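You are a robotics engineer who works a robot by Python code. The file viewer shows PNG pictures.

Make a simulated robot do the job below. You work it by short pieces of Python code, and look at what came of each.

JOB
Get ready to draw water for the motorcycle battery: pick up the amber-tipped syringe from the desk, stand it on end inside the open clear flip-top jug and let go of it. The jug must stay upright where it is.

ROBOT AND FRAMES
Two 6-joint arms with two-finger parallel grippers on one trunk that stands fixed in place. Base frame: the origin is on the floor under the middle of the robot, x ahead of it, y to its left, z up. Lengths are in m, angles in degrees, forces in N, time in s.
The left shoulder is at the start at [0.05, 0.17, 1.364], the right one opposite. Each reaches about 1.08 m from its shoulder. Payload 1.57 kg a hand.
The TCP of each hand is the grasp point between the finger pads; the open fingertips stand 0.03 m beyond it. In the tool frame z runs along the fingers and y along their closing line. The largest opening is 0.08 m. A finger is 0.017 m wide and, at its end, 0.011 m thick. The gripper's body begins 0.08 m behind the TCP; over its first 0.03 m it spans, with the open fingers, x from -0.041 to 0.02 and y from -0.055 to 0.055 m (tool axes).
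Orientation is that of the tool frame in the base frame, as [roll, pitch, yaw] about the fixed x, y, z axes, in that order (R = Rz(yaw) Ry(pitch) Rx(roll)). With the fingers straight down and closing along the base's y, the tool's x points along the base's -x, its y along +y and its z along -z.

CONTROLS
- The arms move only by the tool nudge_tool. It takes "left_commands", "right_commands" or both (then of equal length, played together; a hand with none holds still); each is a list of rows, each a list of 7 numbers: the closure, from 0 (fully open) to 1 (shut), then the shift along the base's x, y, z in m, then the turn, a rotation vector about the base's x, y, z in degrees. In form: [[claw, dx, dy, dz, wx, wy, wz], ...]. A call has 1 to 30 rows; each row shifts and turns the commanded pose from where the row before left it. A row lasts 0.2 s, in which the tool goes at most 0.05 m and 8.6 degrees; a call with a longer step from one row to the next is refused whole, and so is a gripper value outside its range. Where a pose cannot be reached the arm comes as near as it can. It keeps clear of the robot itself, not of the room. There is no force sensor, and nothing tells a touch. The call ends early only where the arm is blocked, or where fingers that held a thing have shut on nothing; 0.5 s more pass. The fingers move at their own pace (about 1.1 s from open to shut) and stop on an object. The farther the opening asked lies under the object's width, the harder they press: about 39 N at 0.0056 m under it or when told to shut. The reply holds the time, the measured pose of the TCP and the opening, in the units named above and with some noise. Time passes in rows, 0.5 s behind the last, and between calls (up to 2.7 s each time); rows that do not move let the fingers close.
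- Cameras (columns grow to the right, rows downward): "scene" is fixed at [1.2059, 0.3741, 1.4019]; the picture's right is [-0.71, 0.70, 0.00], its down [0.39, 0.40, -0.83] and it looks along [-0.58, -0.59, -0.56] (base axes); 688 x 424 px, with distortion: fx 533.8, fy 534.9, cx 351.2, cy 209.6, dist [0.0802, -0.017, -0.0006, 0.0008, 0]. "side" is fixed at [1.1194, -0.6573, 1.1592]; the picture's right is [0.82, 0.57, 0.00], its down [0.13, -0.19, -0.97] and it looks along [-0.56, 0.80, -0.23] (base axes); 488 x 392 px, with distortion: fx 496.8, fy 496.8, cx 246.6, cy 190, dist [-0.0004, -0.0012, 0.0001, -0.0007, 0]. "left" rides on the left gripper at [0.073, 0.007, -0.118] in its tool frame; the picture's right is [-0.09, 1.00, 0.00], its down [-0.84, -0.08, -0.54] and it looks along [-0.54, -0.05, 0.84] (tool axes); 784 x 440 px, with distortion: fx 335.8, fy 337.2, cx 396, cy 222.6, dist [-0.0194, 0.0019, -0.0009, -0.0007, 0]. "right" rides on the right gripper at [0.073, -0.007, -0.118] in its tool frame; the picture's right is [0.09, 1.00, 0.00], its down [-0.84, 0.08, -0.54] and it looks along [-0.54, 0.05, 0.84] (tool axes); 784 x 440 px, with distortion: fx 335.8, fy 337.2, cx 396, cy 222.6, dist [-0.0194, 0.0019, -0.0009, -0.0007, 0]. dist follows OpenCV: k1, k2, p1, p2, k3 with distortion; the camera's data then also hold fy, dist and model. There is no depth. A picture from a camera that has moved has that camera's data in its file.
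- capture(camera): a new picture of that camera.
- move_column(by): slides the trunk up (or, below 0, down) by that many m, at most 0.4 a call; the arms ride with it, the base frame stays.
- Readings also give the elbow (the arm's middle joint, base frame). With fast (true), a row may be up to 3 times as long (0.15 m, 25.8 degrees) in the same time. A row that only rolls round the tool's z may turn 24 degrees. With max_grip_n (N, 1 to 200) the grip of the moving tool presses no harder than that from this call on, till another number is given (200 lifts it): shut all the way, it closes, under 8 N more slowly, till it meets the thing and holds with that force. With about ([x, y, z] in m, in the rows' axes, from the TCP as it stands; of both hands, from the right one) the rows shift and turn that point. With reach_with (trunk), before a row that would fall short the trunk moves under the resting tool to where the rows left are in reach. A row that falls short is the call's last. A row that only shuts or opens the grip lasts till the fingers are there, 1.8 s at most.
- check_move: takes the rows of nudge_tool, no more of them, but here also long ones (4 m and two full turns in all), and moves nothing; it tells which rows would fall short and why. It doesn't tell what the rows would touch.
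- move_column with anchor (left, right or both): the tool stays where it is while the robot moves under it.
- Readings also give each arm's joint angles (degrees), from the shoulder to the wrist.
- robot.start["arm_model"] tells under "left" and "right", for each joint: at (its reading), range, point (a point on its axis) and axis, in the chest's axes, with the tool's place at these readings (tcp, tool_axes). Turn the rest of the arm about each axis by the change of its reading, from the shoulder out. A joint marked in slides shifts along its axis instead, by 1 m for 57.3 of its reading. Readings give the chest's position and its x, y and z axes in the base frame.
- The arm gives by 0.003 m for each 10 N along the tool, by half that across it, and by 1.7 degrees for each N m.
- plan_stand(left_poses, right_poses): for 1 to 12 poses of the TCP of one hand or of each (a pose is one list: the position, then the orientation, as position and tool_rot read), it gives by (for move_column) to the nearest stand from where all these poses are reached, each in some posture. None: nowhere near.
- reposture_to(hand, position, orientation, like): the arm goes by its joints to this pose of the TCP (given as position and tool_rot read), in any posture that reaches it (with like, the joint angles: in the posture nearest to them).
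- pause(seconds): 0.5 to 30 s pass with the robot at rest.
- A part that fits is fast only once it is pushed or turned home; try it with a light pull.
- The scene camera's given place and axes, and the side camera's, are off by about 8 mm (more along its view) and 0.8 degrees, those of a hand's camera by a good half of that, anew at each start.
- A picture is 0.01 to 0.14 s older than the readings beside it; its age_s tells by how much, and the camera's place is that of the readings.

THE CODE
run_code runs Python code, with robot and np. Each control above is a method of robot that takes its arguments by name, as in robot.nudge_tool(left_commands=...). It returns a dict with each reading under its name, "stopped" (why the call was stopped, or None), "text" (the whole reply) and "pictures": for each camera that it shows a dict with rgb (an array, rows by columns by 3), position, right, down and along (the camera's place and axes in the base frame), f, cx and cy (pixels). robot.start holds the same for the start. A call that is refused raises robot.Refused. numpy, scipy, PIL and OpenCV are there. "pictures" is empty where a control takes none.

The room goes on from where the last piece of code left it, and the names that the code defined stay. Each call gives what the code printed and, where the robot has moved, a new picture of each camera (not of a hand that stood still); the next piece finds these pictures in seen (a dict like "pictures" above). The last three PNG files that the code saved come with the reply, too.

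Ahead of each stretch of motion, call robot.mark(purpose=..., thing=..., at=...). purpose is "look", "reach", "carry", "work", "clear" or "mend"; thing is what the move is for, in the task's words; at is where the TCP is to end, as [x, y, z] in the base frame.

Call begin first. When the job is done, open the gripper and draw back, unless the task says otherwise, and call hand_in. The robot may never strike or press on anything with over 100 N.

Request:
begin()

```text
The code runs in /workdir/runs/start0.
time: 0.0
left_position: [0.794, 0.1701, 1.1427]
left_tool_rot: [180.0, 0.0, -179.9]
left_width: 0.0797
left_joint angles: [0.0, 0.0, 8.8, 10.8, 0.0, -90.0, 0.0]
left_elbow: [0.693, 0.1719, 1.3638]
right_position: [0.6094, -0.244, 1.1425]
right_tool_rot: [179.8, 0.1, -179.9]
right_width: 0.0801
right_joint angles: [7.5, 0.0, 4.7, 4.7, 0.0, -90.0, -7.5]
right_elbow: [0.5053, -0.2323, 1.3657]
trunk travel left (down, up): [-0.869, 0.101]
chest position: [0.0005, 0.0008, 1.3634]
chest axes: [[1.0, 0.0, -0.0007], [0.0, 1.0, 0.0001], [0.0007, -0.0001, 1.0]]
at 0 s; pictures: scene, right, left, side
```

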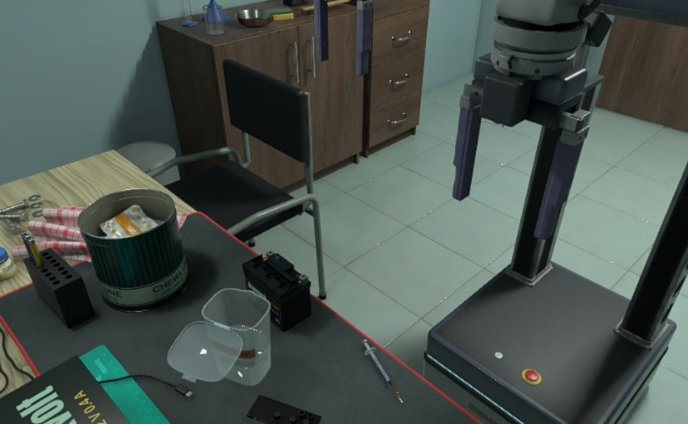

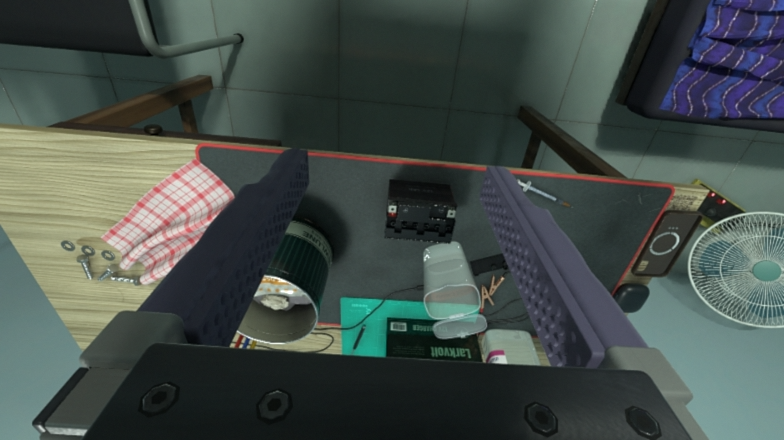

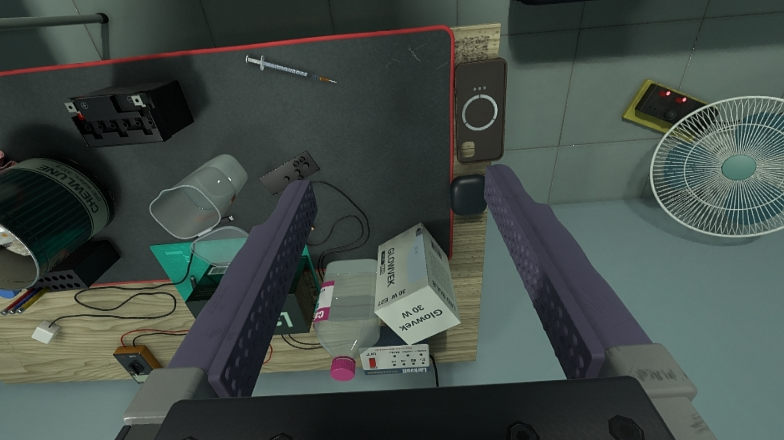

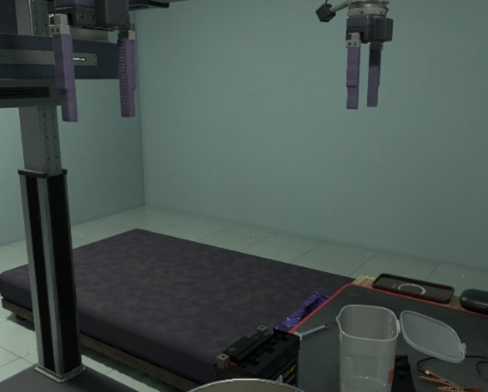

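```python
import cv2, json
from PIL import Image
S=robot.start
print(S.keys())
print(S['text'])
print(S['arm_model'])
P0=S['pictures']
for k,v in P0.items():
    print(k,{a:(b if a!='rgb' else b.shape) for a,b in v.items()})
def crop(p,x0,y0,x1,y1,s,name):
    im=Image.fromarray(p['rgb']).crop((x0,y0,x1,y1)).resize(((x1-x0)*s,(y1-y0)*s),Image.BICUBIC); im.save(name)
crop(P0['scene'],150,250,430,424,4,'a.png')
crop(P0['left'],130,30,380,280,4,'b.png')
crop(P0['right'],390,150,610,360,4,'c.png')
```

```text
dict_keys(['stopped', 'text', 'time', 'left_position', 'left_tool_rot', 'left_width', 'left_joint angles', 'left_elbow', 'right_position', 'right_tool_rot', 'right_width', 'right_joint angles', 'right_elbow', 'trunk travel left (down, up)', 'chest position', 'chest axes', 'pictures', 'arm_model'])
time: 0.0
left_position: [0.794, 0.1701, 1.1427]
left_tool_rot: [180.0, 0.0, -179.9]
left_width: 0.0797
left_joint angles: [0.0, 0.0, 8.8, 10.8, 0.0, -90.0, 0.0]
left_elbow: [0.693, 0.1719, 1.3638]
right_position: [0.6094, -0.244, 1.1425]
right_tool_rot: [179.8, 0.1, -179.9]
right_width: 0.0801
right_joint angles: [7.5, 0.0, 4.7, 4.7, 0.0, -90.0, -7.5]
right_elbow: [0.5053, -0.2323, 1.3657]
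trunk travel left (down, up): [-0.869, 0.101]
chest position: [0.0005, 0.0008, 1.3634]
chest axes: [[1.0, 0.0, -0.0007], [0.0, 1.0, 0.0001], [0.0007, -0.0001, 1.0]]
{'left': {'at': [0.0, 0.0, 8.84, 10.78, 0.0, -90.0, 0.0], 'range': [[-107.0, 107.0], [0.0, 0.0], [0.0, 14.0], [0.0, 14.0], [-164.0, 164.0], [-115.0, 115.0], [-172.0, 172.0]], 'point': [[0.0491, 0.1701, -0.1093], [0.0491, 0.1701, 0.0007], [0.4834, 0.1701, 0.001], [0.6917, 0.1701, 0.0011], [0.6917, 0.1701, 0.0011], [0.7917, 0.1701, 0.0012], [0.7917, 0.1701, -0.0638]], 'axis': [[-0.0007, 0.0001, 1.0], [0.0, 0.0, 0.0], [1.0, 0.0, 0.0007], [1.0, 0.0, 0.0007], [-1.0, 0.0, -0.0007], [0.0, -1.0, 0.0001], [-0.0006, 0.0001, 1.0]], 'slides': [False, False, True, True, False, False, False], 'tcp': [0.7918, 0.1701, -0.2188], 'tool_axes': [[-1.0, 0.0, -0.0006], [0.0, 1.0, -0.0001], [0.0006, -0.0001, -1.0]]}, 'right': {'at': [7.48, 0.0, 4.67, 4.67, 0.0, -90.0, -7.48], 'range': [[-107.0, 107.0], [0.0, 0.0], [0.0, 14.0], [0.0, 14.0], [-164.0, 164.0], [-115.0, 115.0], [-172.0, 172.0]], 'point': [[0.0491, -0.1699, -0.1093], [0.0491, -0.1699, 0.0007], [0.4075, -0.2169, 0.001], [0.5081, -0.2301, 0.0011], [0.5081, -0.2301, 0.0011], [0.6072, -0.2431, 0.0011], [0.6073, -0.2431, -0.0639]], 'axis': [[0.0007, -0.0001, -1.0], [0.0, 0.0, 0.0], [0.9915, -0.1301, 0.0007], [0.9915, -0.1301, 0.0007], [0.9915, -0.1301, 0.0007], [-0.1301, -0.9915, 0.0001], [0.0006, -0.0002, -1.0]], 'slides': [False, False, True, True, False, False, False], 'tcp': [0.6074, -0.2432, -0.2189], 'tool_axes': [[-1.0, 0.0, -0.0006], [0.0, 1.0, -0.0002], [0.0006, -0.0002, -1.0]]}}
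scene {'position': array([1.2059, 0.3741, 1.4019]), 'right': array([-0.7112,  0.703 ,  0.    ]), 'down': array([ 0.3934,  0.3979, -0.8288]), 'along': array([-0.5827, -0.5894, -0.5595]), 'f': 533.8, 'cx': 351.2, 'cy': 209.6, 'fy': 534.9, 'dist': array([ 0.0802, -0.017 , -0.0006,  0.0008,  0.    ]), 'model': 'radial', 'age_s': 0.107, 'rgb': (424, 688, 3)}
right {'position': array([ 0.5367, -0.2498,  1.2607]), 'right': array([-0.0925,  0.9957,  0.    ]), 'down': array([0.8377, 0.0778, 0.5406]), 'along': array([ 0.5383,  0.0501, -0.8413]), 'f': 335.8, 'cx': 396.0, 'cy': 222.6, 'fy': 337.2, 'dist': array([-0.0194,  0.0019, -0.0009, -0.0007,  0.    ]), 'model': 'radial', 'age_s': 0.052, 'rgb': (440, 784, 3)}
left {'position': array([0.7208, 0.1766, 1.2593]), 'right': array([0.0932, 0.9957, 0.0016]), 'down': array([ 0.8367, -0.0792,  0.542 ]), 'along': array([ 0.5397, -0.0492, -0.8404]), 'f': 335.8, 'cx': 396.0, 'cy': 222.6, 'fy': 337.2, 'dist': array([-0.0194,  0.0019, -0.0009, -0.0007,  0.    ]), 'model': 'radial', 'age_s': 0.04, 'rgb': (440, 784, 3)}
side {'position': array([ 1.1194, -0.6573,  1.1592]), 'right': array([0.821 , 0.5709, 0.    ]), 'down': array([ 0.1289, -0.1853, -0.9742]), 'along': array([-0.5562,  0.7998, -0.2257]), 'f': 496.8, 'cx': 246.6, 'cy': 190.0, 'fy': 496.8, 'dist': array([-0.0004, -0.0012,  0.0001, -0.0007,  0.    ]), 'model': 'radial', 'age_s': 0.063, 'rgb': (392, 488, 3)}
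at 0 s; pictures: a.png, b.png, c.png
```

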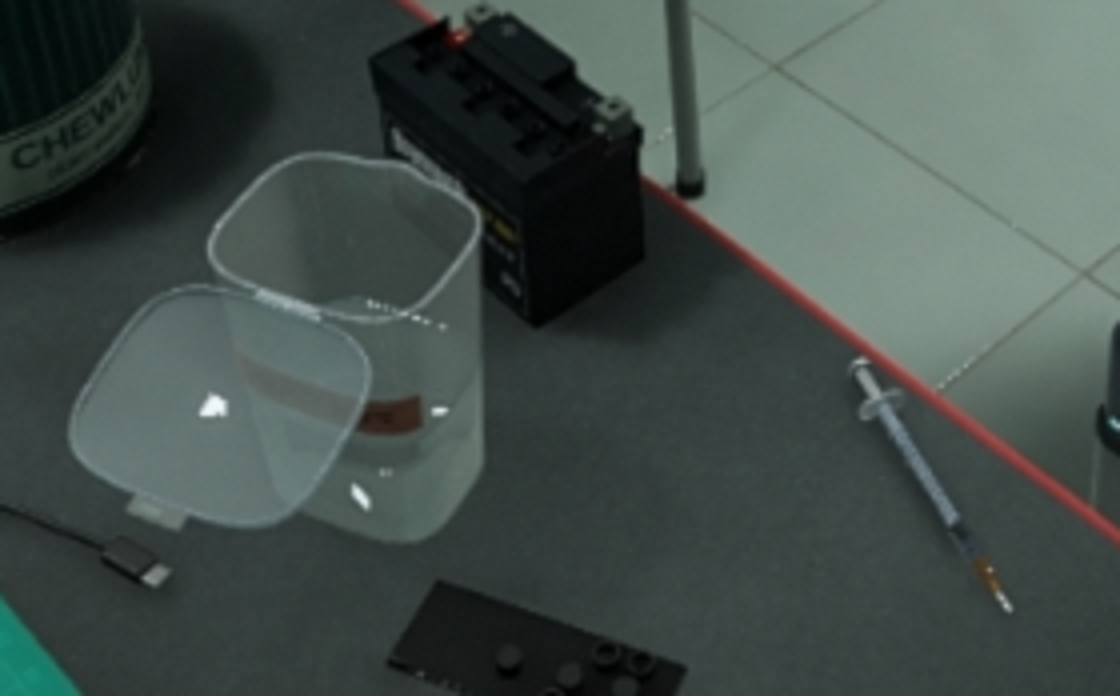

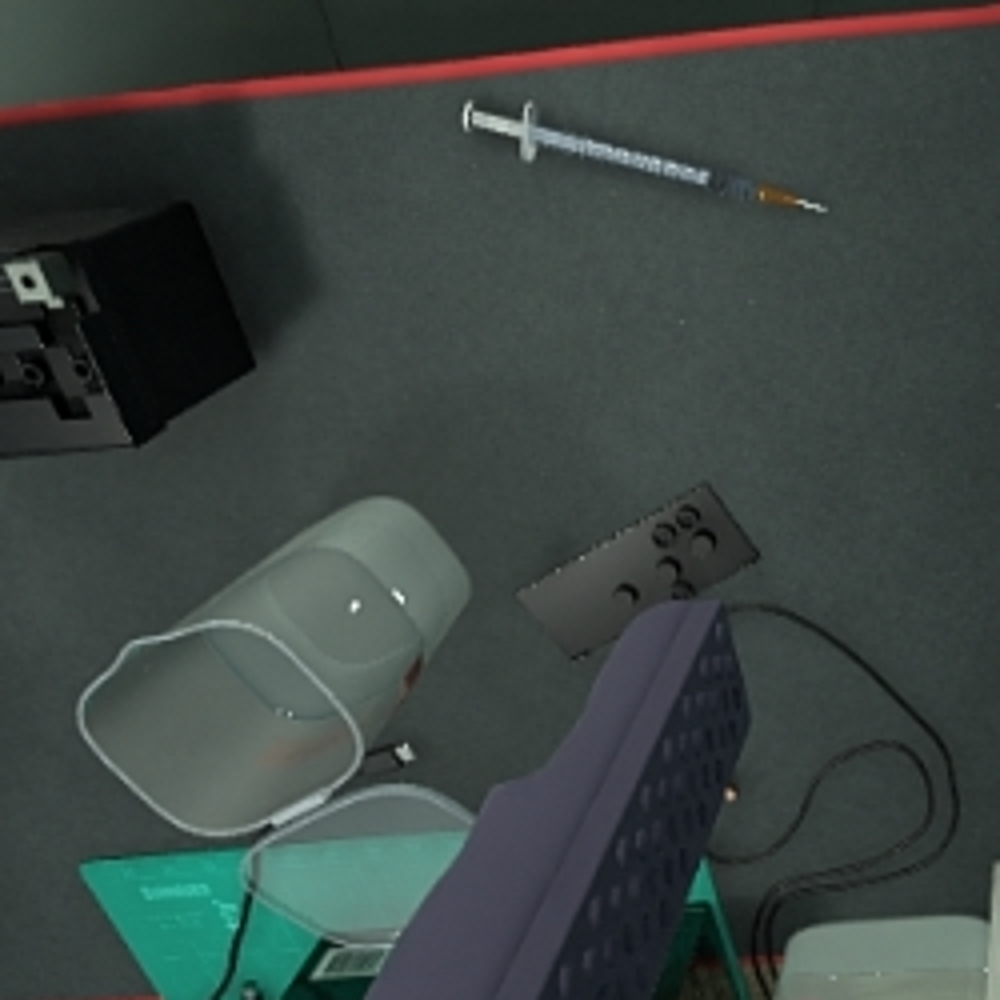

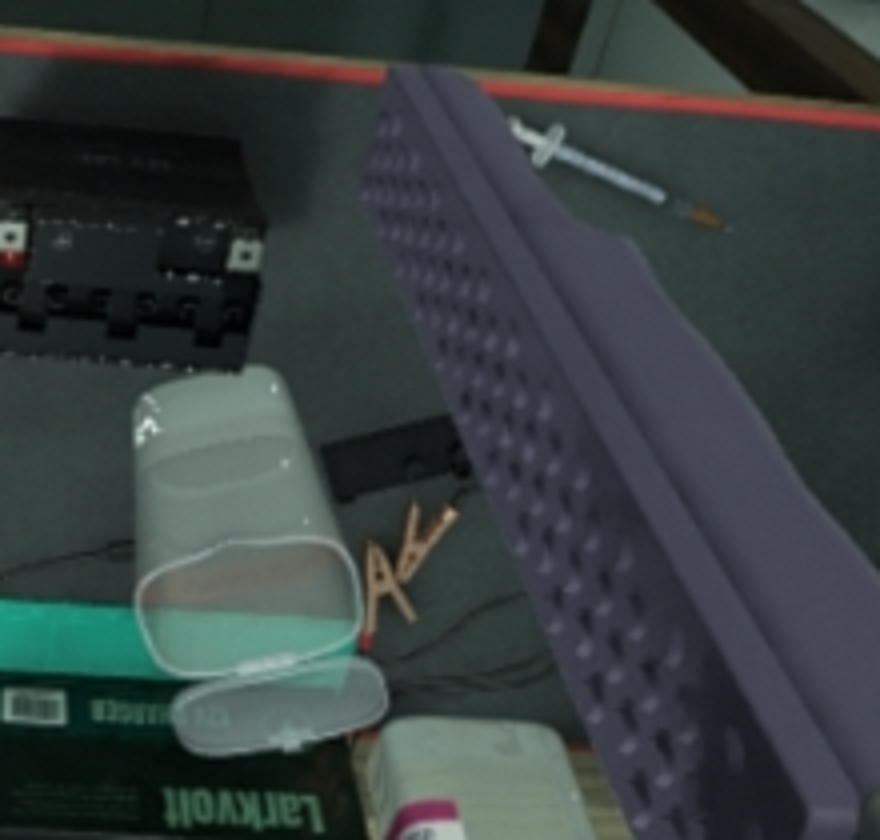

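```python
from scipy.spatial.transform import Rotation as Rot
def K(p): return np.array([[p['f'],0,p['cx']],[0,p.get('fy',p['f']),p['cy']],[0,0,1]])
def Rm(p): return np.array([p['right'],p['down'],p['along']]).T
def ray(p,uv):
    n=cv2.undistortPoints(np.array([[uv]],float),K(p),np.array(p['dist'],float))[0,0]
    d=Rm(p)@np.array([n[0],n[1],1.]); return np.array(p['position']),d/np.linalg.norm(d)
def proj(p,X):
    X=np.atleast_2d(np.array(X,float)); c=(X-p['position'])@Rm(p)
    uv,_=cv2.projectPoints(c,np.zeros(3),np.zeros(3),K(p),np.array(p['dist'],float)); return uv[:,0]
def tri(obs):
    A=np.zeros((3,3));b=np.zeros(3)
    for p,uv in obs:
        o,d=ray(p,uv);M=np.eye(3)-np.outer(d,d);A+=M;b+=M@o
    X=np.linalg.solve(A,b)
    return X.round(4),[ (proj(p,X)[0]-uv).round(1).tolist() for p,uv in obs]
def onz(p,uv,z):
    o,d=ray(p,uv); return o+d*(z-o[2])/d[2]
def sc(x,y): return (150+x/4-.5,250+y/4-.5)
def le(x,y): return (130+x/4-.5,30+y/4-.5)
def ri(x,y): return (390+x/4-.5,150+y/4-.5)
s,l,r,sd=P0['scene'],P0['left'],P0['right'],P0['side']
print('tip',tri([(s,sc(1010,610)),(l,le(828,210)),(r,ri(731,229))]))
print('amber',tri([(s,sc(988,573)),(l,le(778,196)),(r,ri(704,216))]))
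print('flange',tri([(s,sc(880,403)),(l,le(528,131)),(r,ri(548,145))]))
print('thumb',tri([(s,sc(858,367)),(l,le(468,117))]))
print('hinge',tri([(s,sc(288,304)),(l,le(298,808)),(r,ri(266,663))]))
print('term',tri([(s,sc(613,108)),(l,le(28,282)),(r,ri(245,256))]))
crop(sd,260,270,488,392,5,'a.png')
crop(l,235,45,345,95,10,'b.png')
crop(s,345,325,425,415,10,'c.png')
```

```text
tip (array([0.8071, 0.0844, 0.7446]), [[5.2, -1.3], [0.9, 1.9], [-4.0, 0.9]])
amber (array([0.8011, 0.0686, 0.7457]), [[5.1, -1.8], [1.7, 2.2], [-4.3, 0.8]])
flange (array([ 0.7726, -0.0122,  0.7478]), [[4.9, -2.2], [2.9, 3.0], [-4.5, 0.7]])
thumb (array([ 0.7636, -0.0423,  0.7316]), [[0.6, 0.4], [-0.7, 0.3]])
hinge (array([ 0.9643, -0.1133,  0.8683]), [[3.4, -2.3], [4.1, 1.4], [-3.1, 0.2]])
term (array([ 0.7914, -0.1491,  0.8275]), [[3.7, -2.5], [5.7, 3.1], [-3.9, 0.4]])
at 0 s; pictures: a.png, b.png, c.png
```

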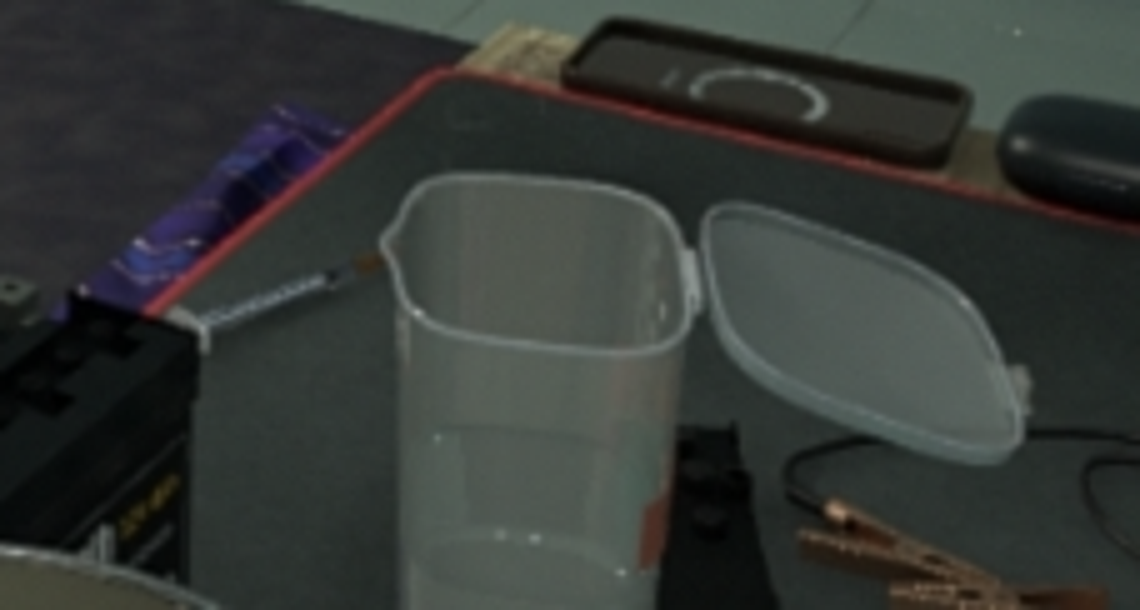

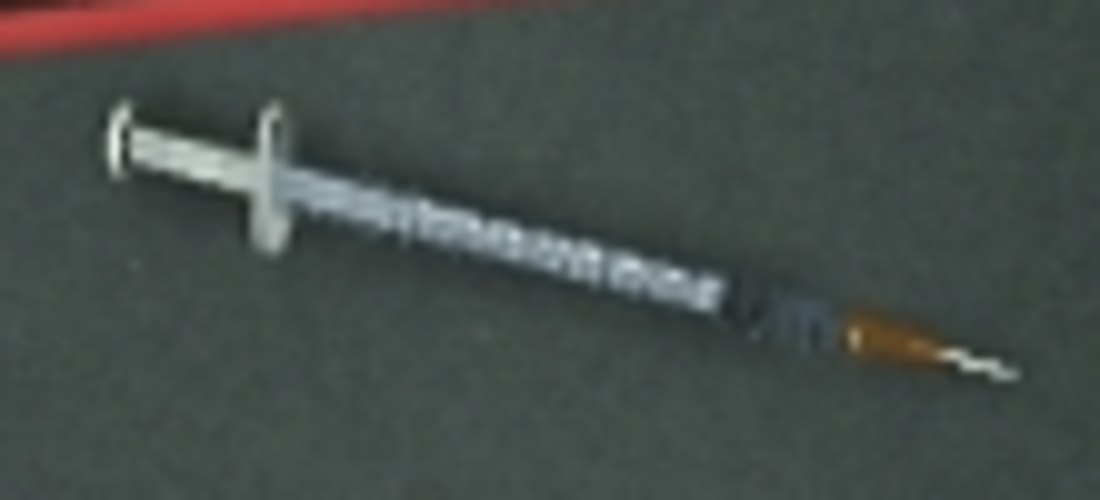

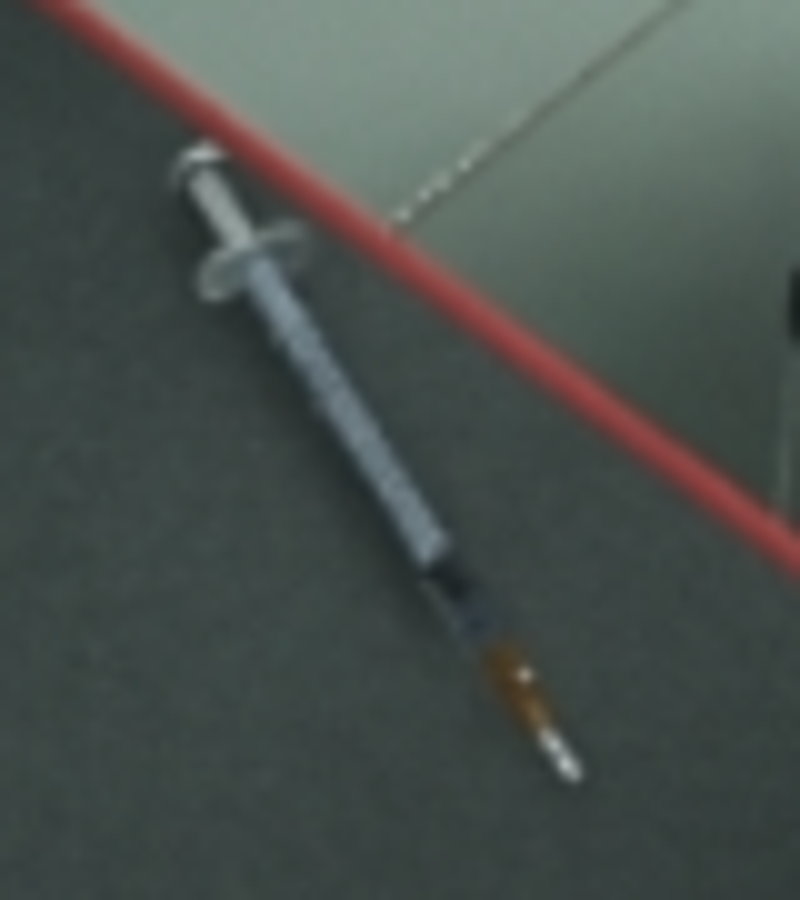

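```python
def avg(cam,n=6):
    ps=[robot.capture(camera=cam)['pictures'][cam] for _ in range(n)]
    p=dict(ps[-1]); p['rgb']=np.mean([q['rgb'].astype(float) for q in ps],0).round().astype(np.uint8)
    for k in ['position','right','down','along']: p[k]=np.mean([q[k] for q in ps],0)
    print(cam,np.std([q['position'] for q in ps],0),np.std([q['along'] for q in ps],0),p['position'],p['along'])
    return p
A0={c:avg(c) for c in ['scene','left','right','side']}
def crop(p,x0,y0,x1,y1,s,name,g=1.0):
    a=(255*(p['rgb']/255.)**g).astype(np.uint8)
    Image.fromarray(a).crop((x0,y0,x1,y1)).resize(((x1-x0)*s,(y1-y0)*s),Image.BICUBIC).save(name)
crop(A0['scene'],0,0,688,424,2,'a.png',.7)
crop(A0['left'],0,0,784,440,2,'b.png',.7)
crop(A0['right'],0,0,784,440,2,'c.png',.7)
```

```text
scene [0.00000000e+00 5.55111512e-17 2.22044605e-16] [0. 0. 0.] [1.2059 0.3741 1.4019] [-0.5827 -0.5894 -0.5595]
left [0.00000000e+00 0.00000000e+00 2.22044605e-16] [0.00000000e+00 0.00000000e+00 1.11022302e-16] [0.7208 0.1766 1.2593] [ 0.5397 -0.0492 -0.8404]
right [1.11022302e-16 0.00000000e+00 0.00000000e+00] [0. 0. 0.] [ 0.5367 -0.2498  1.2607] [ 0.5383  0.0501 -0.8413]
side [0.00000000e+00 1.11022302e-16 0.00000000e+00] [0. 0. 0.] [ 1.1194 -0.6573  1.1592] [-0.5562  0.7998 -0.2257]
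at 0 s; pictures: a.png, b.png, c.png
```

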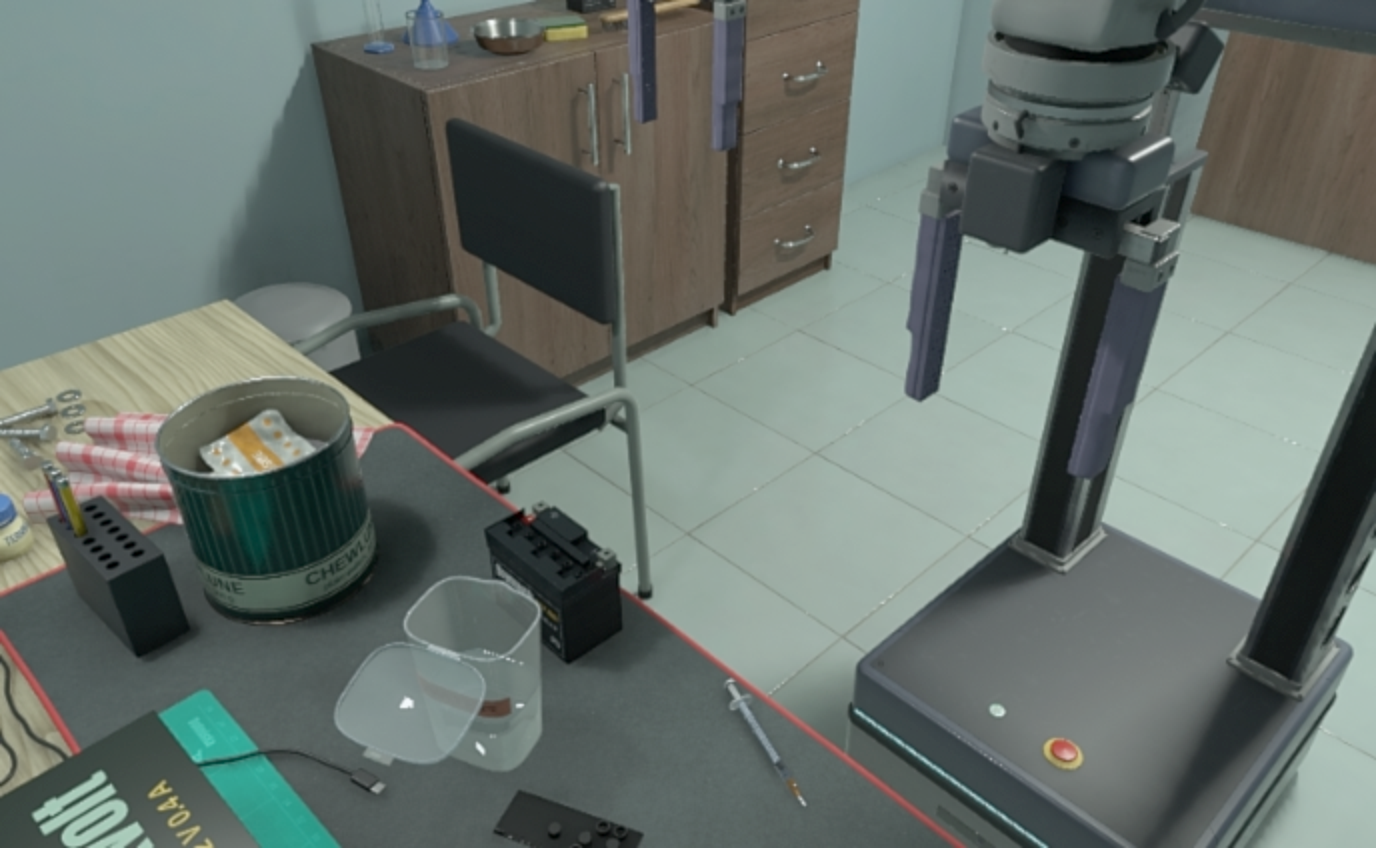

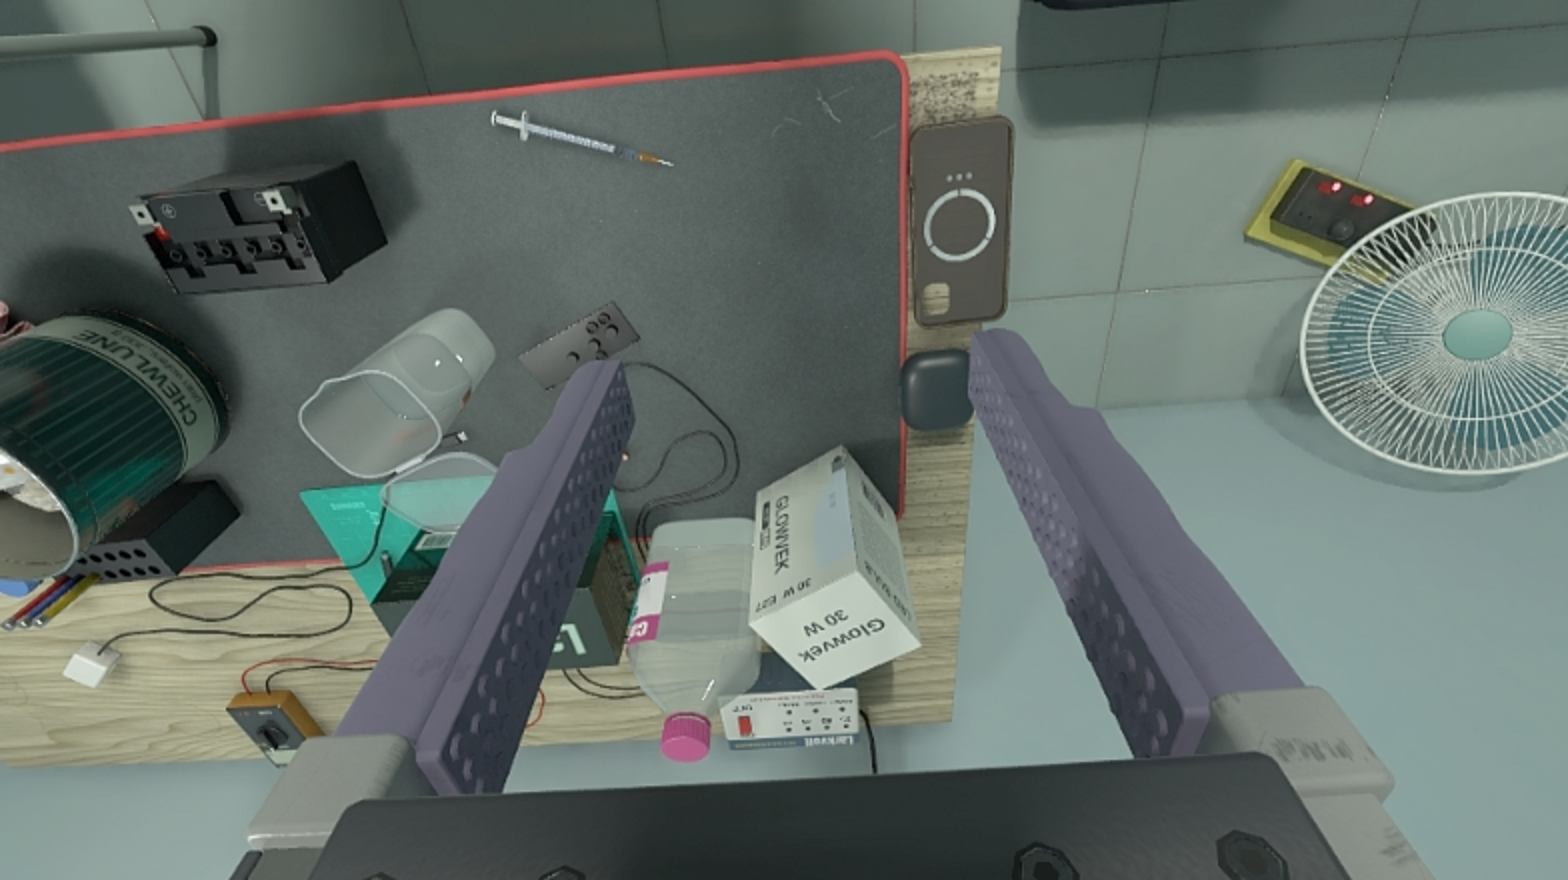

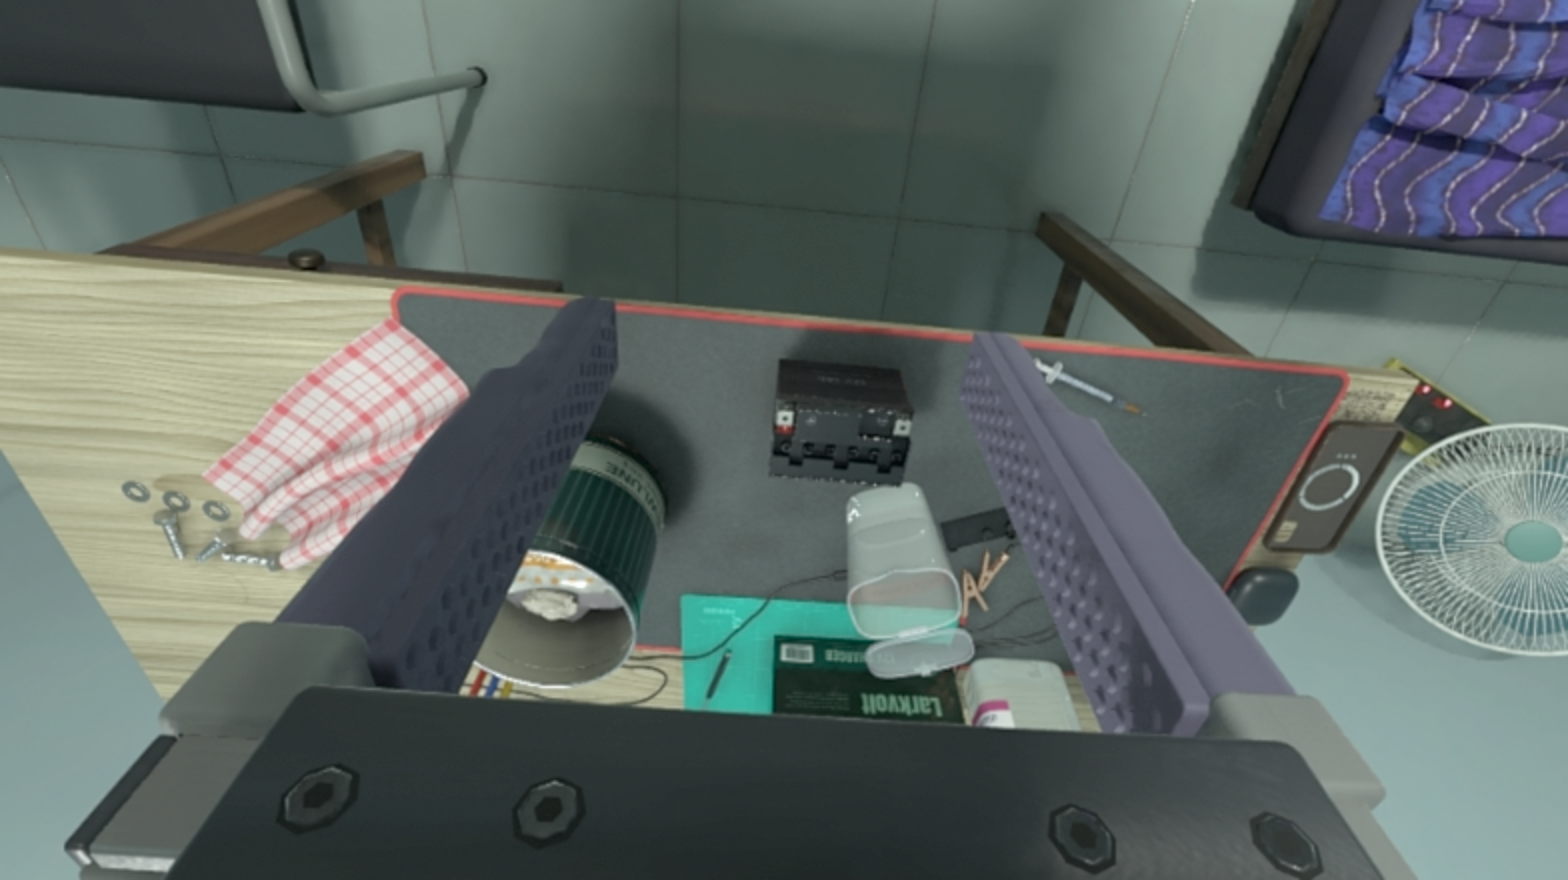

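```python
from PIL import ImageDraw
def tiles(items,name,half=14,s=8,cols=6,g=.7):
    W=2*half*s; rows=(len(items)+cols-1)//cols
    out=Image.new('RGB',(cols*(W+4),rows*(W+4)),'white')
    for i,(lab,p,uv) in enumerate(items):
        a=(255*(p['rgb']/255.)**g).astype(np.uint8)
        M=np.array([[1/s,0,uv[0]-half],[0,1/s,uv[1]-half]])
        t=cv2.warpAffine(a,M,(W,W),flags=cv2.INTER_CUBIC|cv2.WARP_INVERSE_MAP)
        im=Image.fromarray(t);d=ImageDraw.Draw(im);c=half*s
        d.line([c-12,c,c-3,c],fill='yellow');d.line([c+3,c,c+12,c],fill='yellow');d.line([c,c-12,c,c-3],fill='yellow');d.line([c,c+3,c,c+12],fill='yellow')
        d.text((2,2),f'{lab} {uv[0]:.1f},{uv[1]:.1f}',fill='yellow')
        out.paste(im,((i%cols)*(W+4),(i//cols)*(W+4)))
    out.save(name)
h=lambda x,y:(x/2-.5,y/2-.5)
si=lambda x,y:(260+x/5-.5,270+y/5-.5)
OBS={
'tip':dict(scene=sc(1010,610),left=le(828,210),right=ri(731,229)),
'amber':dict(scene=sc(988,573),left=le(778,196),right=ri(704,216),side=si(372,262)),
'flange':dict(scene=sc(880,403),left=le(528,131),right=ri(548,145),side=si(200,326)),
'stop':dict(scene=sc(953,524),left=le(709,180),right=ri(665,199),side=si(328,279)),
'thumb':dict(scene=sc(858,367),left=le(468,117)),
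'hinge':dict(scene=sc(288,304),left=le(298,808),right=ri(266,663),side=si(690,282)),
'spout':dict(scene=sc(405,166),left=le(127,645),right=ri(225,541),side=si(384,240)),
'term':dict(scene=sc(613,104),left=le(28,282),right=ri(245,256)),
'term2':dict(scene=sc(481,11),left=h(141,215),right=ri(10,237)),
'green':dict(scene=h(206,689),left=h(300,491),right=h(682,595)),
'usb':dict(scene=sc(156,575),left=le(404,752)),
'plate1':dict(scene=sc(438,579),left=le(516,595),right=ri(322,447)),
'plate2':dict(scene=sc(688,667),left=le(706,483)),
'plate3':dict(scene=sc(385,664),left=le(573,660),right=ri(342,503)),
'ring':dict(left=h(960,225),right=h(1329,487),side=si(759,99)),
'corner':dict(left=h(1001,46),right=h(1420,380),side=si(505,20)),
'led1':dict(left=h(1336,187),right=h(1425,388)),
'led2':dict(left=h(1368,200),right=h(1447,403)),
'fan':dict(left=h(1478,334),right=h(1533,542)),
'w1':dict(scene=h(69,397),right=h(136,491)),
'w2':dict(scene=h(72,412),right=h(176,501)),
'w3':dict(scene=h(76,428),right=h(216,511)),
'foot':dict(scene=h(645,590),left=h(207,37),right=h(478,77)),
}
items=[(k+' '+c[:2],A0[c],uv) for k,o in OBS.items() for c,uv in o.items()]
tiles(items[:36],'a.png');tiles(items[36:],'b.png')
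def Rt(rpy): return Rot.from_euler('xyz',rpy,degrees=True).as_matrix()
it=[]
for hand in ['left','right']:
    R=Rt(S[hand+'_tool_rot']);t=np.array(S[hand+'_position'])
    for c in [hand,'scene','side']:
        for y in [-.04,.04]:
            it.append((hand[0]+' '+c+str(y),A0[c],proj(A0[c],t+R@[0,y,.03])[0]))
tiles(it,'c.png',half=28,s=6,cols=4)
```

```text
at 0 s; pictures: a.png, b.png, c.png
```

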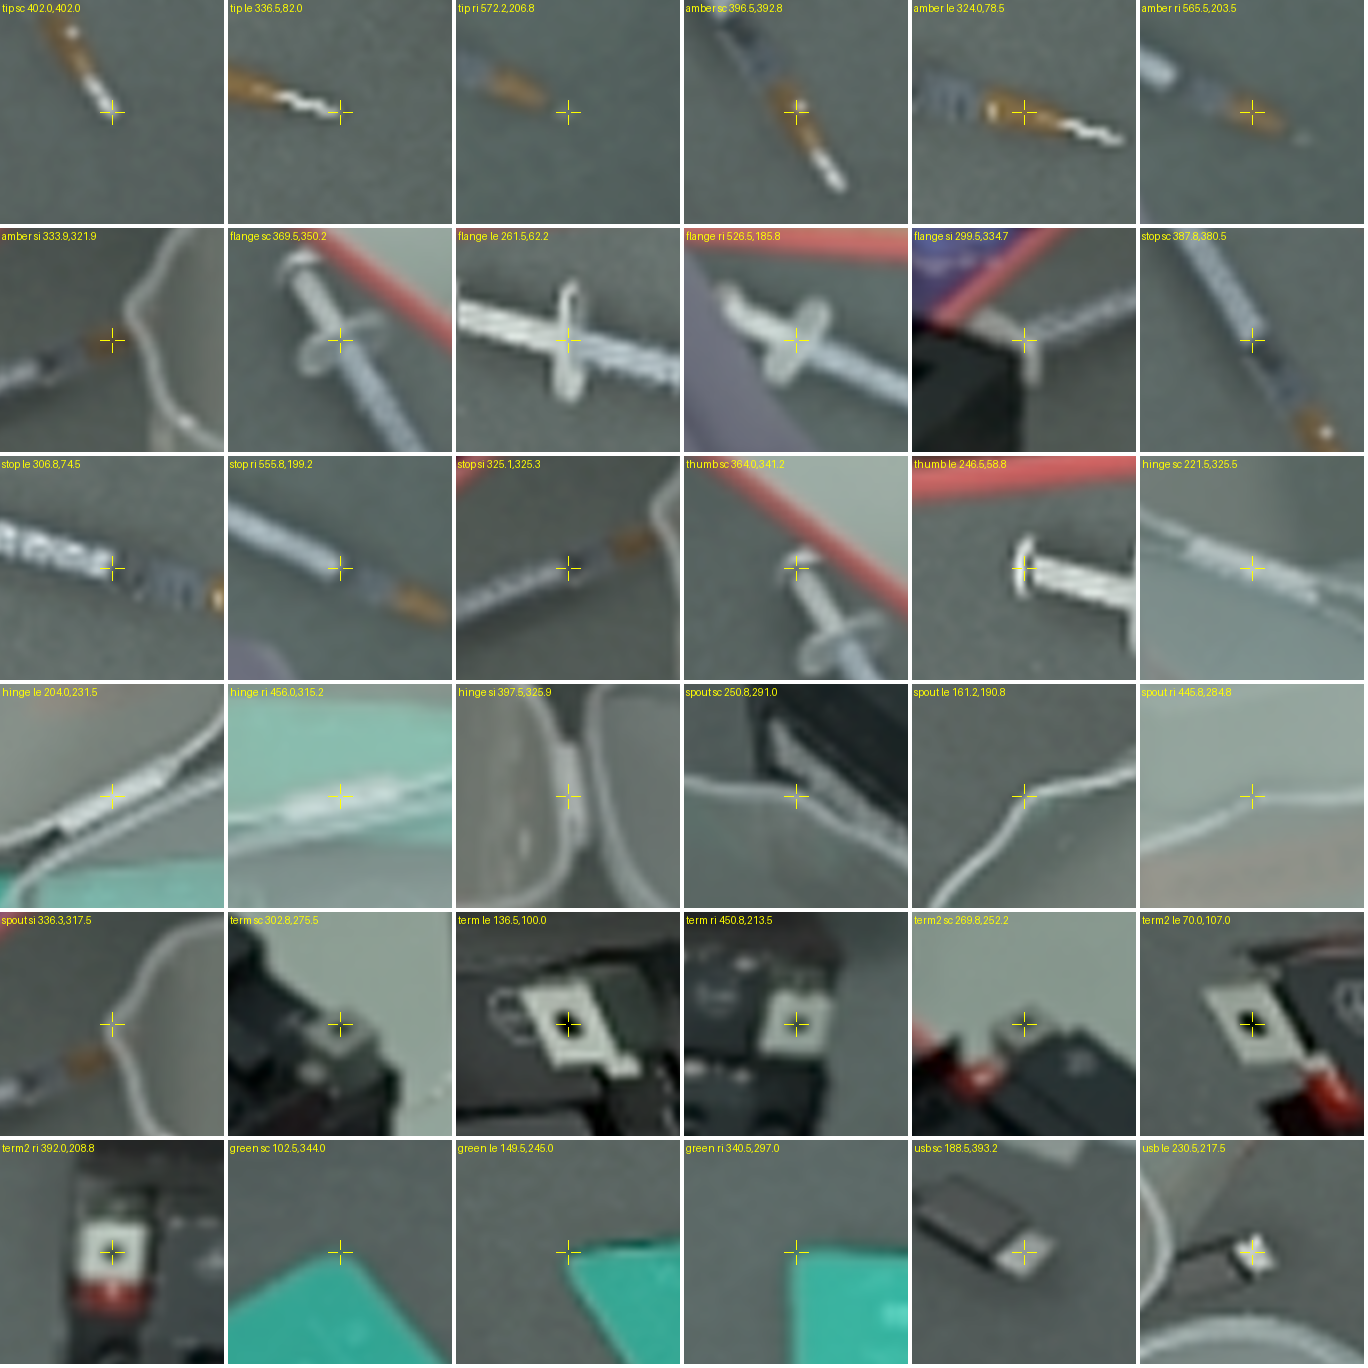

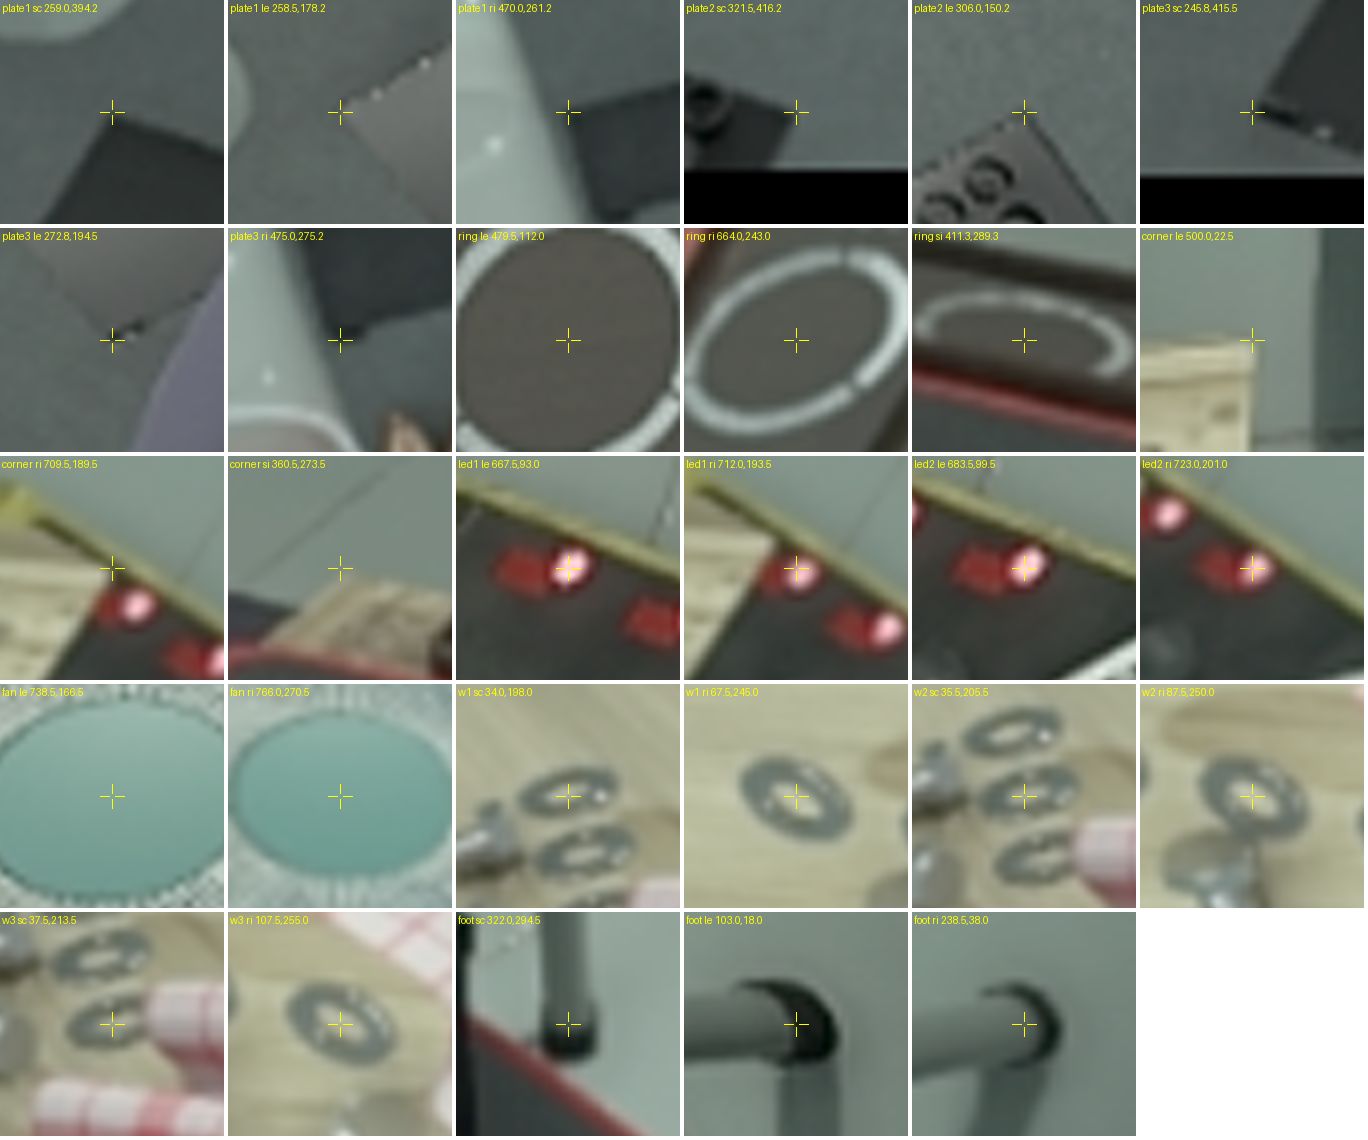

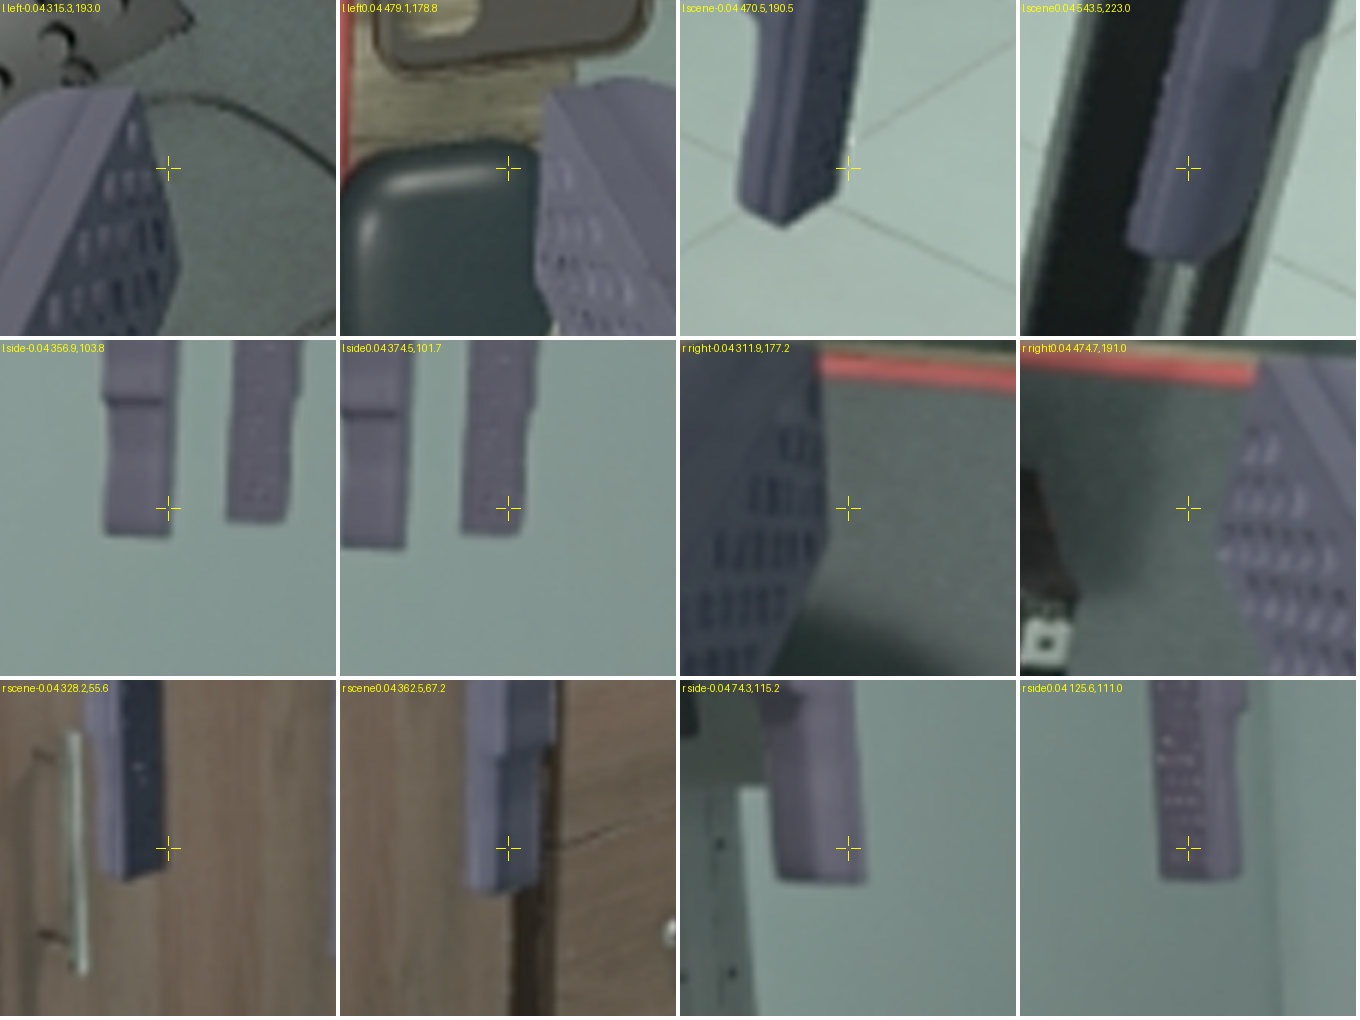

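```python
from scipy.optimize import least_squares
for uv in [(818,453),(690,533),(843,637),(967,537),(692,384)]: print('s',uv,onz(s,h(*uv),0).round(3))
for uv in [(677,197),(898,217),(451,176),(221,155),(1110,240)]: print('r',uv,onz(r,h(*uv),0).round(3))
for uv in [(1160,57),(1117,292),(1406,36)]: print('l',uv,onz(l,h(*uv),0).round(3))
del OBS['tip']['right']; del OBS['corner']['side']; del OBS['plate1']['right']
FING=[('left','left',1,-1,(309.8,179.8)),('left','left',-1,-1,(317.5,209.2)),('left','left',1,1,(485.8,165.8)),('left','left',-1,1,(483.6,195.0)),
('right','right',1,-1,(306,149.5)),('right','right',-1,-1,(308.7,181.7)),('right','right',1,1,(487,166)),('right','right',-1,1,(479.5,197.2)),
('scene','left',-1,-1,(459.7,200.5)),('scene','left',1,-1,(468.8,194.7)),('scene','right',-1,-1,(320.9,61.3)),('scene','right',1,-1,(328,58.9)),
('scene','left',-1,1,(533.2,235.5)),('scene','right',-1,1,(355.5,73.9)),
('side','left',1,1,(366.7,105.9)),('side','left',-1,-1,(357.4,108.6)),('side','right',1,1,(120.9,116.3)),('side','right',-1,-1,(77.6,121.2))]
rd=[robot.capture(camera='side') for _ in range(3)]
print(rd[0]['text']); print(rd[1]['text'])
VIEWS={c:(c,A0[c]) for c in A0}
CN=['scene','side','left','right']
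def corr(p,d):
    q=dict(p);R=Rm(p);q['position']=p['position']+R@d[:3];R2=R@Rot.from_rotvec(d[3:]).as_matrix()
    q['right'],q['down'],q['along']=R2.T;return q
def BA(OBS,VIEWS,zc={},verbose=True):
    names=list(OBS);vn=list(VIEWS)
    X0=np.array([tri([(VIEWS[c][1],uv) for c,uv in OBS[k].items()])[0] for k in names])
    nv=len(vn)
    def un(x):
        D=x[:24].reshape(4,6);E=x[27:27+6*nv].reshape(nv,6)
        return D,x[24:27],E,x[27+6*nv:].reshape(-1,3),{v:corr(VIEWS[v][1],D[CN.index(VIEWS[v][0])]+E[i]) for i,v in enumerate(vn)}
    def res(x):
        D,f,E,X,C=un(x);out=[]
        for v in vn:
            idx=[i for i,k in enumerate(names) if v in OBS[k]]
            if idx: out+=list(((proj(C[v],X[idx])-np.array([OBS[names[i]][v] for i in idx]))/.5).ravel())
        for c,hd,sx,sy,uv in FING:
            out+=list((proj(C[c],np.array(S[hd+'_position'])+Rt(S[hd+'_tool_rot'])@[sx*(.008+f[0]),sy*(.04+f[1]),.03+f[2]])[0]-uv)/.8)
        for k,z in zc.items(): out.append((X[names.index(k),2]-z)/.001)
        for i in range(4):
            out+=list(D[i,:3]/(.006 if i<2 else .003))+list(D[i,3:]/np.radians(.6 if i<2 else .35))
        out+=list((E[:,:3]/.0003).ravel())+list((E[:,3:]/np.radians(.08)).ravel())
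        out+=list(f/[.001,.0015,.001])
        return np.array(out)
    o=least_squares(res,np.r_[np.zeros(27+6*nv),X0.ravel()],loss='soft_l1',f_scale=2,x_scale=.001)
    D,f,E,X,C=un(o.x);cov=np.linalg.inv(o.jac.T@o.jac);sg=np.sqrt(np.diag(cov))[27+6*nv:].reshape(-1,3)
    if verbose:
        print('cost',o.cost,len(o.fun),len(o.x));print((D[:,:3]*1000).round(1),np.degrees(D[:,3:]).round(2),f.round(4))
        for i,k in enumerate(names): print(k,X[i].round(4),(sg[i]*1000).round(1),max(np.abs(proj(C[v],X[i])[0]-uv).max() for v,uv in OBS[k].items()).round(1))
    return dict(zip(names,X)),C,D,f
X,C,D,ff=BA(OBS,VIEWS)
```

```text
s (818, 453) [-0.345 -0.829  0.   ]
s (690, 533) [ 0.052 -0.832  0.   ]
s (843, 637) [ 0.056 -0.432  0.   ]
s (967, 537) [-0.336 -0.432  0.   ]
s (692, 384) [-0.346 -1.236  0.   ]
r (677, 197) [ 0.832 -0.433  0.   ]
r (898, 217) [ 0.83  -0.029  0.   ]
r (451, 176) [ 0.832 -0.835  0.   ]
r (221, 155) [ 0.831 -1.237  0.   ]
r (1110, 240) [0.833 0.375 0.   ]
l (1160, 57) [0.833 0.774 0.   ]
l (1117, 292) [1.234 0.767 0.   ]
l (1406, 36) [0.836 1.173 0.   ]
taken
taken
cost 655.404347410626 211 120
[[ 8.2 -7.5  5.9]
 [-1.   0.3 -4. ]
 [-0.3 -0.7  7. ]
 [-0.7  3.4 11.2]] [[ 0.09 -0.07 -0.29]
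 [ 0.55  0.17  0.65]
 [ 0.15 -0.1  -0.55]
 [-0.04 -0.06 -0.37]] [-0.0003 -0.     -0.0008]
tip [0.8041 0.0826 0.7547] [1.4 1.1 2.1] 0.4
amber [0.798  0.0658 0.7533] [1.4 1.  1.6] 0.8
flange [ 0.771  -0.0133  0.7568] [1.4 1.  1.6] 1.5
stop [0.7913 0.0439 0.7547] [1.3 1.  1.6] 0.4
thumb [ 0.7639 -0.0327  0.7556] [1.4 1.3 2.2] 0.1
hinge [ 0.9588 -0.1125  0.8723] [1.1 1.  1.6] 0.8
spout [ 0.8922 -0.1404  0.875 ] [1.1 0.9 1.5] 0.8
term [ 0.7893 -0.1477  0.836 ] [1.1 0.9 1.5] 0.1
term2 [ 0.7895 -0.2338  0.8368] [1.1 1.  1.7] 1.0
green [ 1.0569 -0.318   0.7541] [1.6 1.7 2.5] 1.2
usb [ 1.0097 -0.1453  0.7506] [1.6 1.6 2.4] 0.1
plate1 [ 0.9396 -0.0721  0.7511] [1.5 1.3 2.2] 0.1
plate2 [0.8991 0.0172 0.7508] [1.5 1.2 2.1] 0.2
plate3 [ 0.9725 -0.0558  0.7526] [1.6 1.3 2.1] 1.1
ring [0.864  0.2852 0.7482] [1.6 1.4 2.2] 0.2
corner [0.7511 0.3075 0.7456] [1.5 1.5 2.6] 0.1
led1 [1.0352 1.0571 0.0818] [ 6.8 14.5 15.4] 0.0
led2 [1.0579 1.1105 0.0926] [ 7.3 15.9 16. ] 0.0
fan [1.1804 1.1157 0.3702] [ 9.2 17.3 13.3] 0.1
w1 [ 0.9816 -0.837   0.7509] [1.9 3.7 3.4] 0.2
w2 [ 0.9901 -0.8029  0.7509] [1.9 3.5 3.3] 0.3
w3 [ 0.9982 -0.7677  0.7513] [1.9 3.3 3.2] 0.3
foot [ 0.6518 -0.6443  0.2851] [ 16.1  59.3 145.4] 85.6
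at 0 s; pictures: none, as the robot has not moved
```

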